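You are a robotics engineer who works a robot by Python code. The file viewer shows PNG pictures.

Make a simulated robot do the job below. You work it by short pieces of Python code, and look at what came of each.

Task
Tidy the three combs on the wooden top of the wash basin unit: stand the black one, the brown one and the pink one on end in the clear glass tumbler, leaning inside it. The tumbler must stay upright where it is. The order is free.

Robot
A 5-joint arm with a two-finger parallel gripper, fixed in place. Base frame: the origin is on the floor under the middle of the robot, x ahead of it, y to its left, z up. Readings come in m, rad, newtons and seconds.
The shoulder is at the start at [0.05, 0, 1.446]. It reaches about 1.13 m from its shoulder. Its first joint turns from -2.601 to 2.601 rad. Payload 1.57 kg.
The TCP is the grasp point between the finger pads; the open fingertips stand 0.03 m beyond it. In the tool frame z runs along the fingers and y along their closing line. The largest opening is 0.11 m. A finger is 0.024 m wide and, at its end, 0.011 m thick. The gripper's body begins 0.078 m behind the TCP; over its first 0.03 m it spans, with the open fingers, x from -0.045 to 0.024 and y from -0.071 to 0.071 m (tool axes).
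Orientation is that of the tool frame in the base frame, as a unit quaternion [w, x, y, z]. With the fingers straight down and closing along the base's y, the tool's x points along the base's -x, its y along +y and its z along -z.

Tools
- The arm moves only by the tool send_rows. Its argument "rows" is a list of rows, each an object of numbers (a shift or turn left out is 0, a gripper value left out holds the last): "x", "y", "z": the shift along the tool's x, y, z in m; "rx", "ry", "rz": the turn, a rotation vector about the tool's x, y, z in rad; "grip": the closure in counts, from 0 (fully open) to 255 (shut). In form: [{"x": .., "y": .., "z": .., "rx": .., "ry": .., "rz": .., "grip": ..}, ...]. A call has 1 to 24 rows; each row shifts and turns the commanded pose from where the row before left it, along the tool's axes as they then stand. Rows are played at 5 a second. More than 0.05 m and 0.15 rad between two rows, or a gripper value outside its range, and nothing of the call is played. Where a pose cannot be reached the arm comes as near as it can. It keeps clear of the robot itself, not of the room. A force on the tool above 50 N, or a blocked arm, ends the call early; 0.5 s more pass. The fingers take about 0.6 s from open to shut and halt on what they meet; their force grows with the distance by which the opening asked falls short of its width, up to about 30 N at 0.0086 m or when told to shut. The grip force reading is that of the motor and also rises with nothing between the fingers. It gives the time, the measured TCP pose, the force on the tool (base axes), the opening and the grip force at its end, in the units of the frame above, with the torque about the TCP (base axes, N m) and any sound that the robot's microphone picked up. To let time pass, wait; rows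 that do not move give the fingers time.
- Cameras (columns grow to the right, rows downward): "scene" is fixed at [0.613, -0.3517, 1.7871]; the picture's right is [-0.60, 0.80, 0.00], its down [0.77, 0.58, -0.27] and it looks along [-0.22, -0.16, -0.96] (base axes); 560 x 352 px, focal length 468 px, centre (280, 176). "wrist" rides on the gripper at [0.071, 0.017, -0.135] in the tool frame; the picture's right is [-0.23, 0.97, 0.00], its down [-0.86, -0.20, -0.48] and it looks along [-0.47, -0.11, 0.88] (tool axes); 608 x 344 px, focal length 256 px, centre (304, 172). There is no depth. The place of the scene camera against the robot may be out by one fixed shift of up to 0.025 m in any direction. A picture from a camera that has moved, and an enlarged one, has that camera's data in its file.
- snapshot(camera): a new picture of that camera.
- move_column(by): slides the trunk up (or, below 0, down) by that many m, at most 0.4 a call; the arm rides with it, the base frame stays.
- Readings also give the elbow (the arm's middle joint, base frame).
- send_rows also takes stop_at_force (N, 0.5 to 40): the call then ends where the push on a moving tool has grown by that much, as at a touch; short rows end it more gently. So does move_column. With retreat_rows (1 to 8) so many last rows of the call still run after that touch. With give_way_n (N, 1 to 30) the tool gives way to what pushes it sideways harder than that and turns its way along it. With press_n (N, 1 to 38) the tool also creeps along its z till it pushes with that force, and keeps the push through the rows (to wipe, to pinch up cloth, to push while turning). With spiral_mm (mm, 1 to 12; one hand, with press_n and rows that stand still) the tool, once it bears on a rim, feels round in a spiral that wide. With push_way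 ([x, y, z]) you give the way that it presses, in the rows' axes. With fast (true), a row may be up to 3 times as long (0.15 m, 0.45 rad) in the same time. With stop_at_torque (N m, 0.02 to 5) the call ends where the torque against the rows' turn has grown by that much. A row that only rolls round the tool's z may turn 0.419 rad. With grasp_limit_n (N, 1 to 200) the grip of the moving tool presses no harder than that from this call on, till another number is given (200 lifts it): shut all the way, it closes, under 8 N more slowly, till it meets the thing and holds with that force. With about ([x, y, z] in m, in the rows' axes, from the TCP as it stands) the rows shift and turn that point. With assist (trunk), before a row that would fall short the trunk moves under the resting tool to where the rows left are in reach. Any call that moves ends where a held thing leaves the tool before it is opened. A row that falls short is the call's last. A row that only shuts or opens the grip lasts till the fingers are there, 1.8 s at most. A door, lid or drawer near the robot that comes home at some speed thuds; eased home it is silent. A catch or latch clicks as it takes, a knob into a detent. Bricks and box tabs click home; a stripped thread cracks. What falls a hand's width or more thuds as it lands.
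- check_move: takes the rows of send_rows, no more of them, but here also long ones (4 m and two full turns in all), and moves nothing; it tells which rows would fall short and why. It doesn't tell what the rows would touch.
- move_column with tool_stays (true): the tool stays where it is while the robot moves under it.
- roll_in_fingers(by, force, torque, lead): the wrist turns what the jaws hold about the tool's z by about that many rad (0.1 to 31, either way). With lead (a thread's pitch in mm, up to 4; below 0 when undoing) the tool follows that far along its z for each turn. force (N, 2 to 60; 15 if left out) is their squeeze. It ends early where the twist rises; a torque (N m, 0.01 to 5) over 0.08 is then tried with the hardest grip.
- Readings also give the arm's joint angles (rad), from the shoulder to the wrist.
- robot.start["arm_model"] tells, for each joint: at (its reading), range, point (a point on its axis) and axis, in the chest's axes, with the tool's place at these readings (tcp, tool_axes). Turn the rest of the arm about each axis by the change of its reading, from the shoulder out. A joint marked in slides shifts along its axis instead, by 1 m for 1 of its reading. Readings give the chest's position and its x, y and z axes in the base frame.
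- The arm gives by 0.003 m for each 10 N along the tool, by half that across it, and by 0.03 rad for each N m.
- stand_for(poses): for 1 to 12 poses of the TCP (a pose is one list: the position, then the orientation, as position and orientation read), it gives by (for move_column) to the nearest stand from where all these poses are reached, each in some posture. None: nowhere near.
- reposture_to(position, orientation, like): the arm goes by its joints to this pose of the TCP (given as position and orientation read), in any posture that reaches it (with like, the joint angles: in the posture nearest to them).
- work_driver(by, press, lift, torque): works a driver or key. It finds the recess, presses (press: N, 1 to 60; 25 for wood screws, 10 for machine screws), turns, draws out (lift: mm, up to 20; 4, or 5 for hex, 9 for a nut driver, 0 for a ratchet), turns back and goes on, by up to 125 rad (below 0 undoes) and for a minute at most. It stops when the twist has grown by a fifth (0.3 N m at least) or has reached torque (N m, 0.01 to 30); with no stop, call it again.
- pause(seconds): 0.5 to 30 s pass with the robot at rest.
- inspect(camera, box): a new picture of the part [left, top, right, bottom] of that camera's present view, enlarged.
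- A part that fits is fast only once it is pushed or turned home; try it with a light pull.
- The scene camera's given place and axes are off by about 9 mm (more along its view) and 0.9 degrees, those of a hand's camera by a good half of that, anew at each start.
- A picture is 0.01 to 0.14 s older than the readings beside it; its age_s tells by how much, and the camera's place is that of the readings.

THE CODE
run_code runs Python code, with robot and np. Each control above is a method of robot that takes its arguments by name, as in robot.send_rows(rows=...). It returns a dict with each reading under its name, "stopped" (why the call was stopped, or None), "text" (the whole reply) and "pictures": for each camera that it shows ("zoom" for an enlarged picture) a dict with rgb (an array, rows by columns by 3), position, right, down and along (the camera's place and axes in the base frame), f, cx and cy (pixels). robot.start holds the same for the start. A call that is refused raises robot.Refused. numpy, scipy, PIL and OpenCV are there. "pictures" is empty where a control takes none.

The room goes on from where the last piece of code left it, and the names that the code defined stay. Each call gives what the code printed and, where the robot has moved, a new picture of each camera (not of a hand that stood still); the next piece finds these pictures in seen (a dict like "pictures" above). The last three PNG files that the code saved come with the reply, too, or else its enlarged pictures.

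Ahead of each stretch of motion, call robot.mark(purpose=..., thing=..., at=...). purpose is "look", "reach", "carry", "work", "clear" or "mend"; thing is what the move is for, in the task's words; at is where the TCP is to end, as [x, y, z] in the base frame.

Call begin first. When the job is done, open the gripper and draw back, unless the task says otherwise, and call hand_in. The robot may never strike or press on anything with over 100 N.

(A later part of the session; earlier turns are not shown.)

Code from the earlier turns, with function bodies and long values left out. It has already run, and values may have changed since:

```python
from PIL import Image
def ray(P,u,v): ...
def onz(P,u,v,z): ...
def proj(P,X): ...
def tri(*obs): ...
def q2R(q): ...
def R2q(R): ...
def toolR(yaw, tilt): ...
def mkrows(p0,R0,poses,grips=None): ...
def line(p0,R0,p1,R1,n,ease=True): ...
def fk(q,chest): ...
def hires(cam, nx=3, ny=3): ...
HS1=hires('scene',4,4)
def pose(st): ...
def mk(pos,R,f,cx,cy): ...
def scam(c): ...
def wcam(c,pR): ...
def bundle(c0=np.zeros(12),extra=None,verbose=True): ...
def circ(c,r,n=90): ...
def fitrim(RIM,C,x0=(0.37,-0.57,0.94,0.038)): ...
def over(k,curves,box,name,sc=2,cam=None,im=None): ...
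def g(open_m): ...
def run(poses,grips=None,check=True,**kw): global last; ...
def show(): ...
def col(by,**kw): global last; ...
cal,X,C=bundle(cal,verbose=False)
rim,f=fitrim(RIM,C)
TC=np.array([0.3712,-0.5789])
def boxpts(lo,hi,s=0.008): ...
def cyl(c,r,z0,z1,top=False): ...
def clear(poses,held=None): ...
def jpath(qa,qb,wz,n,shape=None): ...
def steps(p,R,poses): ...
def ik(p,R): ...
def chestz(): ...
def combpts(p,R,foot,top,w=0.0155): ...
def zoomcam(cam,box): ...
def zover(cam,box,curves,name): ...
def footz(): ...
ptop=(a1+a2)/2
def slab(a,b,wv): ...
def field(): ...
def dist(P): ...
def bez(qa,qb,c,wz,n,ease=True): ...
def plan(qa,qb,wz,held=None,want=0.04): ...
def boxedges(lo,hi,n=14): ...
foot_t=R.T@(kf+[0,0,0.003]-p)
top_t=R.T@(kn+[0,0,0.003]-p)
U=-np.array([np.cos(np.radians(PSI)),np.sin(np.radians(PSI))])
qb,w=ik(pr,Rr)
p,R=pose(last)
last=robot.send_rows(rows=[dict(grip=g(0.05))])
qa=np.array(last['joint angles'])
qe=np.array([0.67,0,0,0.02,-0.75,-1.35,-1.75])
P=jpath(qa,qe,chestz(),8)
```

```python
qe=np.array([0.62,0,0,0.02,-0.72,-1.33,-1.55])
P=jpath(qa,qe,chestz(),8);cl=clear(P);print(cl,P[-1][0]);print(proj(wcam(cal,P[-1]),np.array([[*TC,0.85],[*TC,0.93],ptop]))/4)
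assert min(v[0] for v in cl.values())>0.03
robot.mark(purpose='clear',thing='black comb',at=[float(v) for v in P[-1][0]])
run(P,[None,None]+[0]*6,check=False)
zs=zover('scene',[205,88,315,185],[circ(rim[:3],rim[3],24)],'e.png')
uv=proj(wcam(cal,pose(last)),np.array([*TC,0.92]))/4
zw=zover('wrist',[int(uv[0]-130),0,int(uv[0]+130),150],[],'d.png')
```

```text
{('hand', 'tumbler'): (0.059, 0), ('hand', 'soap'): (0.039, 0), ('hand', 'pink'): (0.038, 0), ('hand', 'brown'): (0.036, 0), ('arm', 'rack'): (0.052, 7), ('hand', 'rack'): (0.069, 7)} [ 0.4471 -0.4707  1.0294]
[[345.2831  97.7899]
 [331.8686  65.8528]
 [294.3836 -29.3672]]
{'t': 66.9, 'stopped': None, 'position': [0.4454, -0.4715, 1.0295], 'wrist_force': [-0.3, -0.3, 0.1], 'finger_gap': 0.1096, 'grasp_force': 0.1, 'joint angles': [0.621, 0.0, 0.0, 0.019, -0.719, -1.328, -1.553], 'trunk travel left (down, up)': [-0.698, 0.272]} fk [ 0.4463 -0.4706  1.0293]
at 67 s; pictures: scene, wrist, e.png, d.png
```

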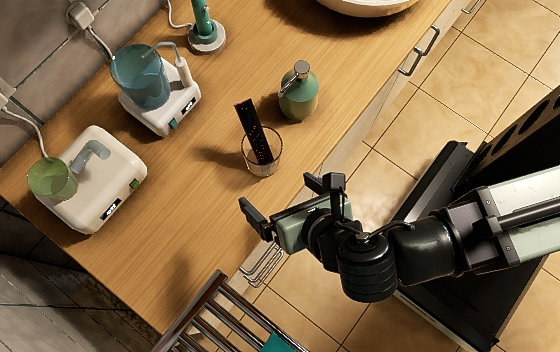

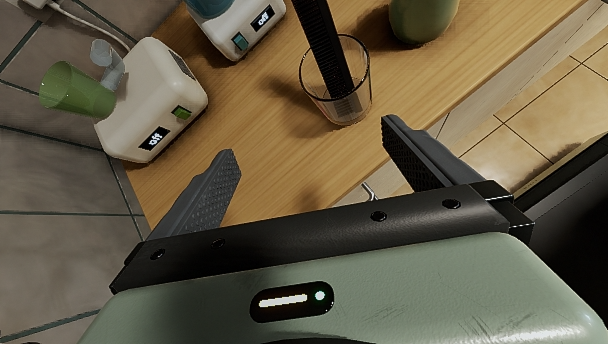

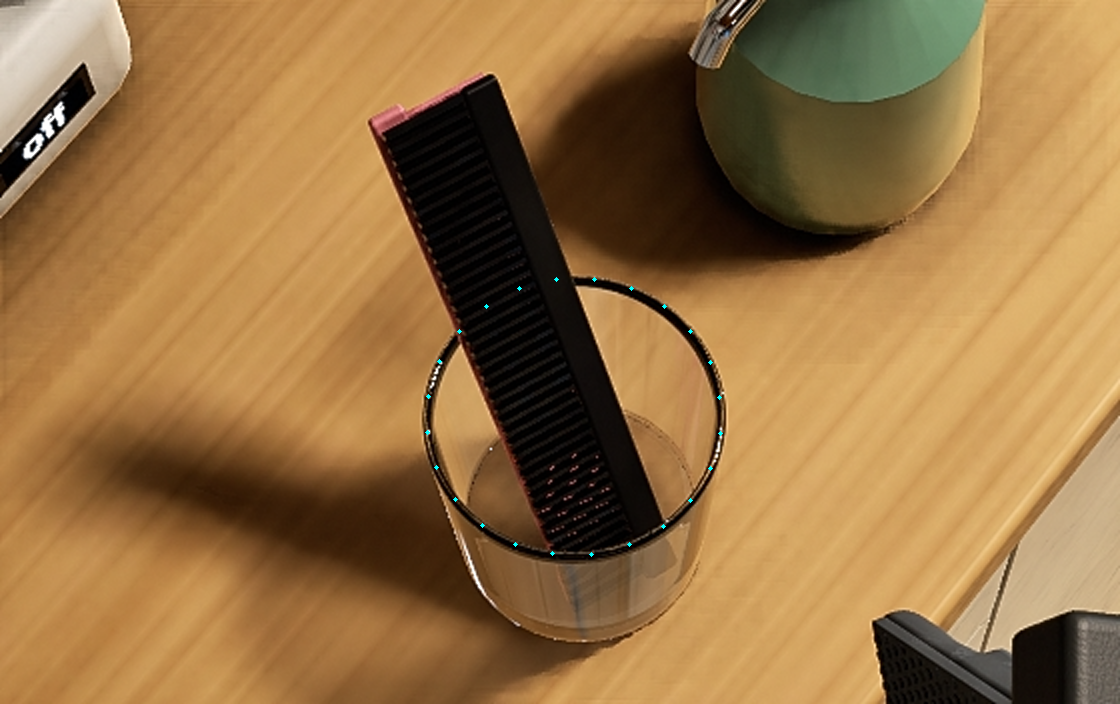

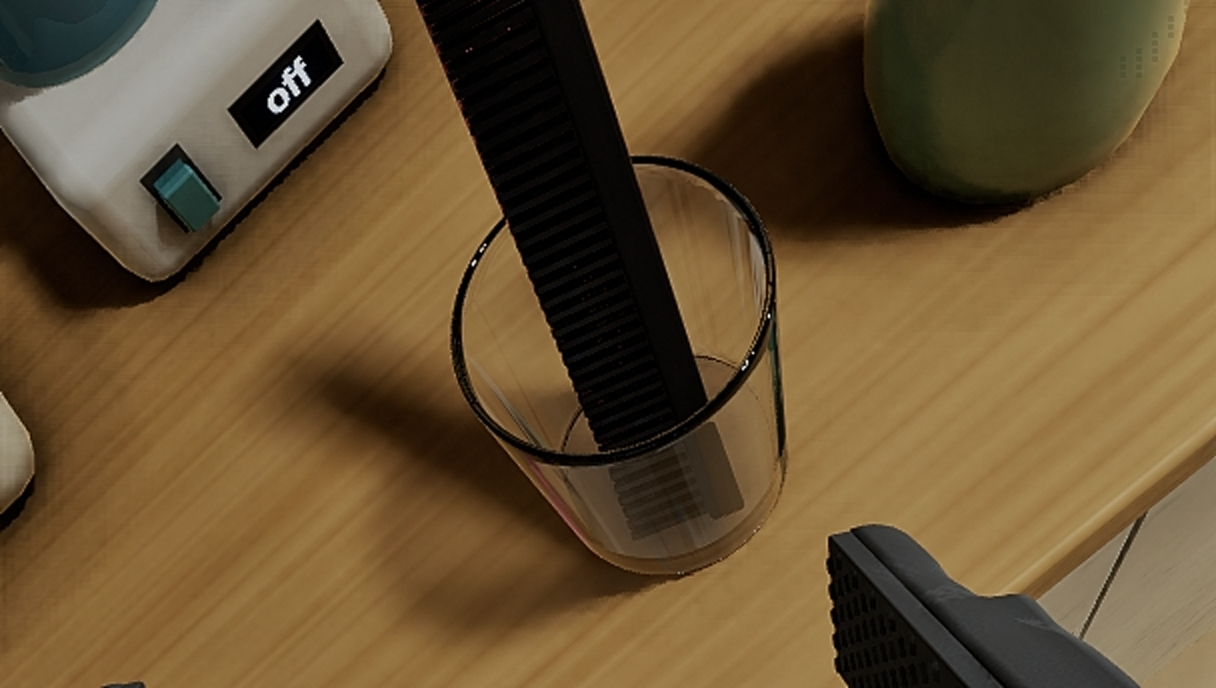

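```python
ft,e=tri((zs,677/2,567/2),(zw,744/2,507/2));print('black foot',ft,e,np.linalg.norm(ft[:2]-TC))
for z in np.arange(0.98,1.01,0.005):
    t=onz(zs,495/2,75/2,z);print(z,round(np.linalg.norm(t-ft),4),round(np.degrees(np.arccos((t-ft)[2]/np.linalg.norm(t-ft))),1))
A=hires('scene',4,4)['rgb']
last=robot.pause(seconds=1.5)
B=hires('scene',4,4)['rgb']
print(np.abs(A[350:720,900:1150].astype(int)-B[350:720,900:1150]).mean())
Image.fromarray(np.hstack([A[350:720,880:1160],B[350:720,880:1160]])).resize((1120,740),Image.LANCZOS).save('e.png')
Image.fromarray(((HS1['rgb'].astype(int)+B)//2).astype(np.uint8)[:, :1500]).resize((1050,986),Image.LANCZOS).save('d.png')
```

```text
black foot [ 0.3668 -0.5474  0.8492] [0.0011, 0.0011] 0.031814043661864126
0.98 0.165 37.5
0.985 0.1677 35.9
0.99 0.1704 34.3
0.995 0.1734 32.7
1.0 0.1764 31.2
1.005 0.1796 29.8
1.01 0.1829 28.4
1873.3 1120.0 704.0 1873.3 1120.0 704.0
1873.3 1120.0 704.0 1873.3 1120.0 704.0
0.8046522522522522
at 68 s; pictures: scene, wrist, e.png, d.png
```

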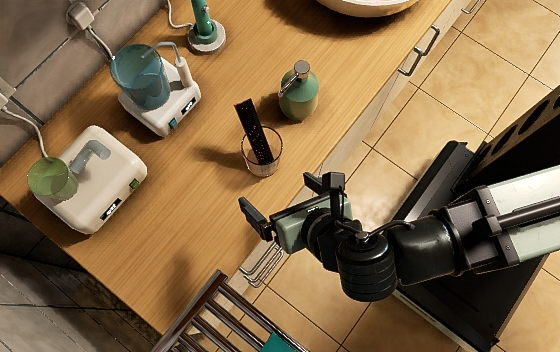

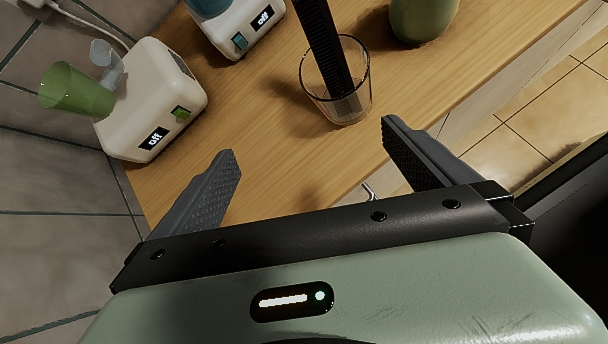

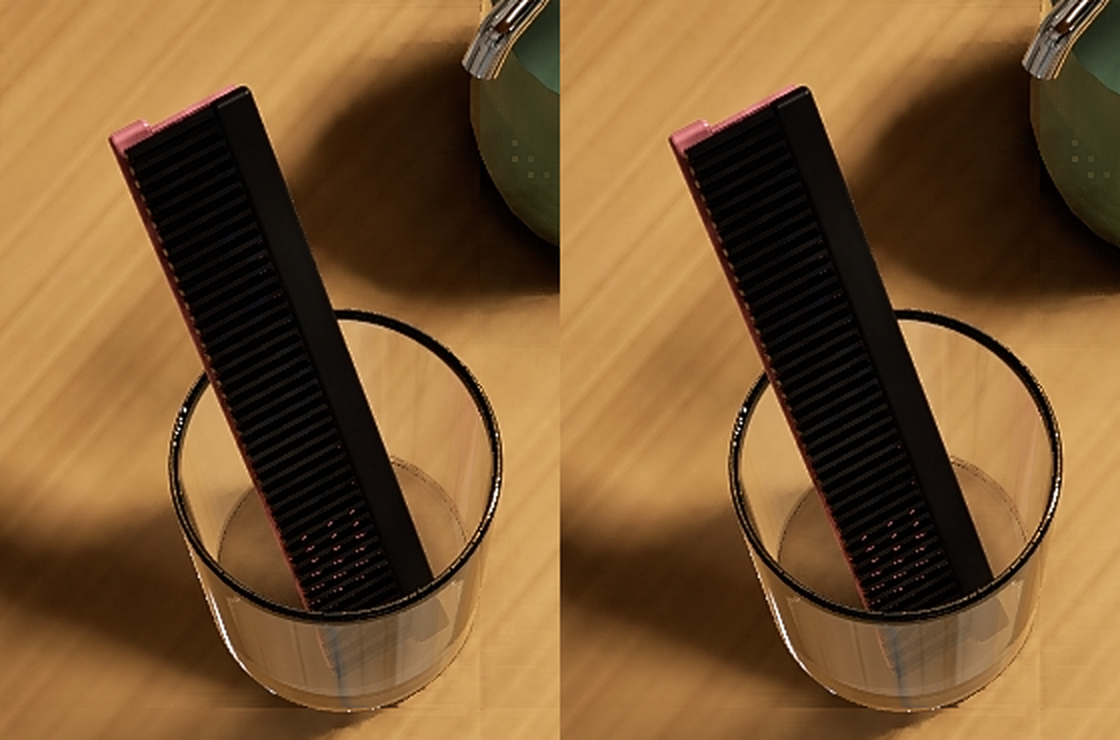

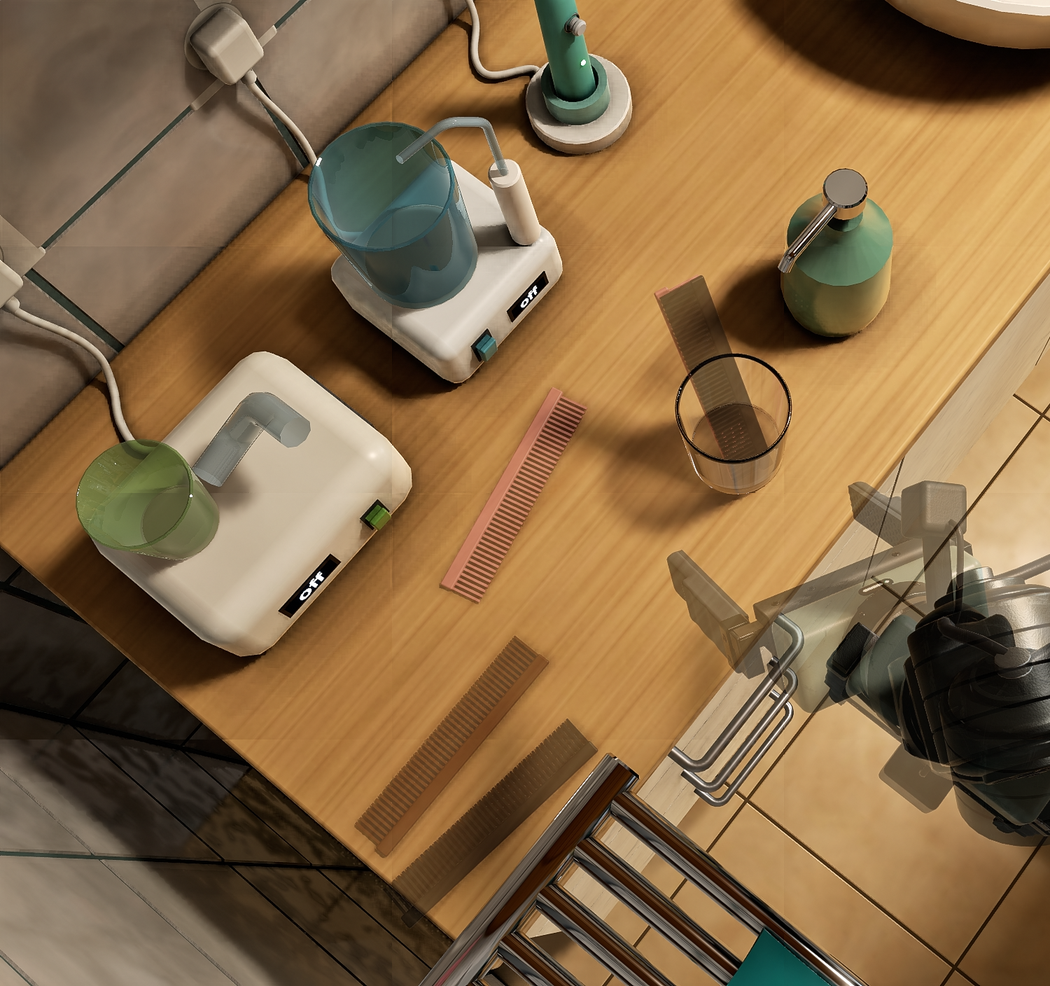

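Request:
hand_in()

```text
Handed in.
```

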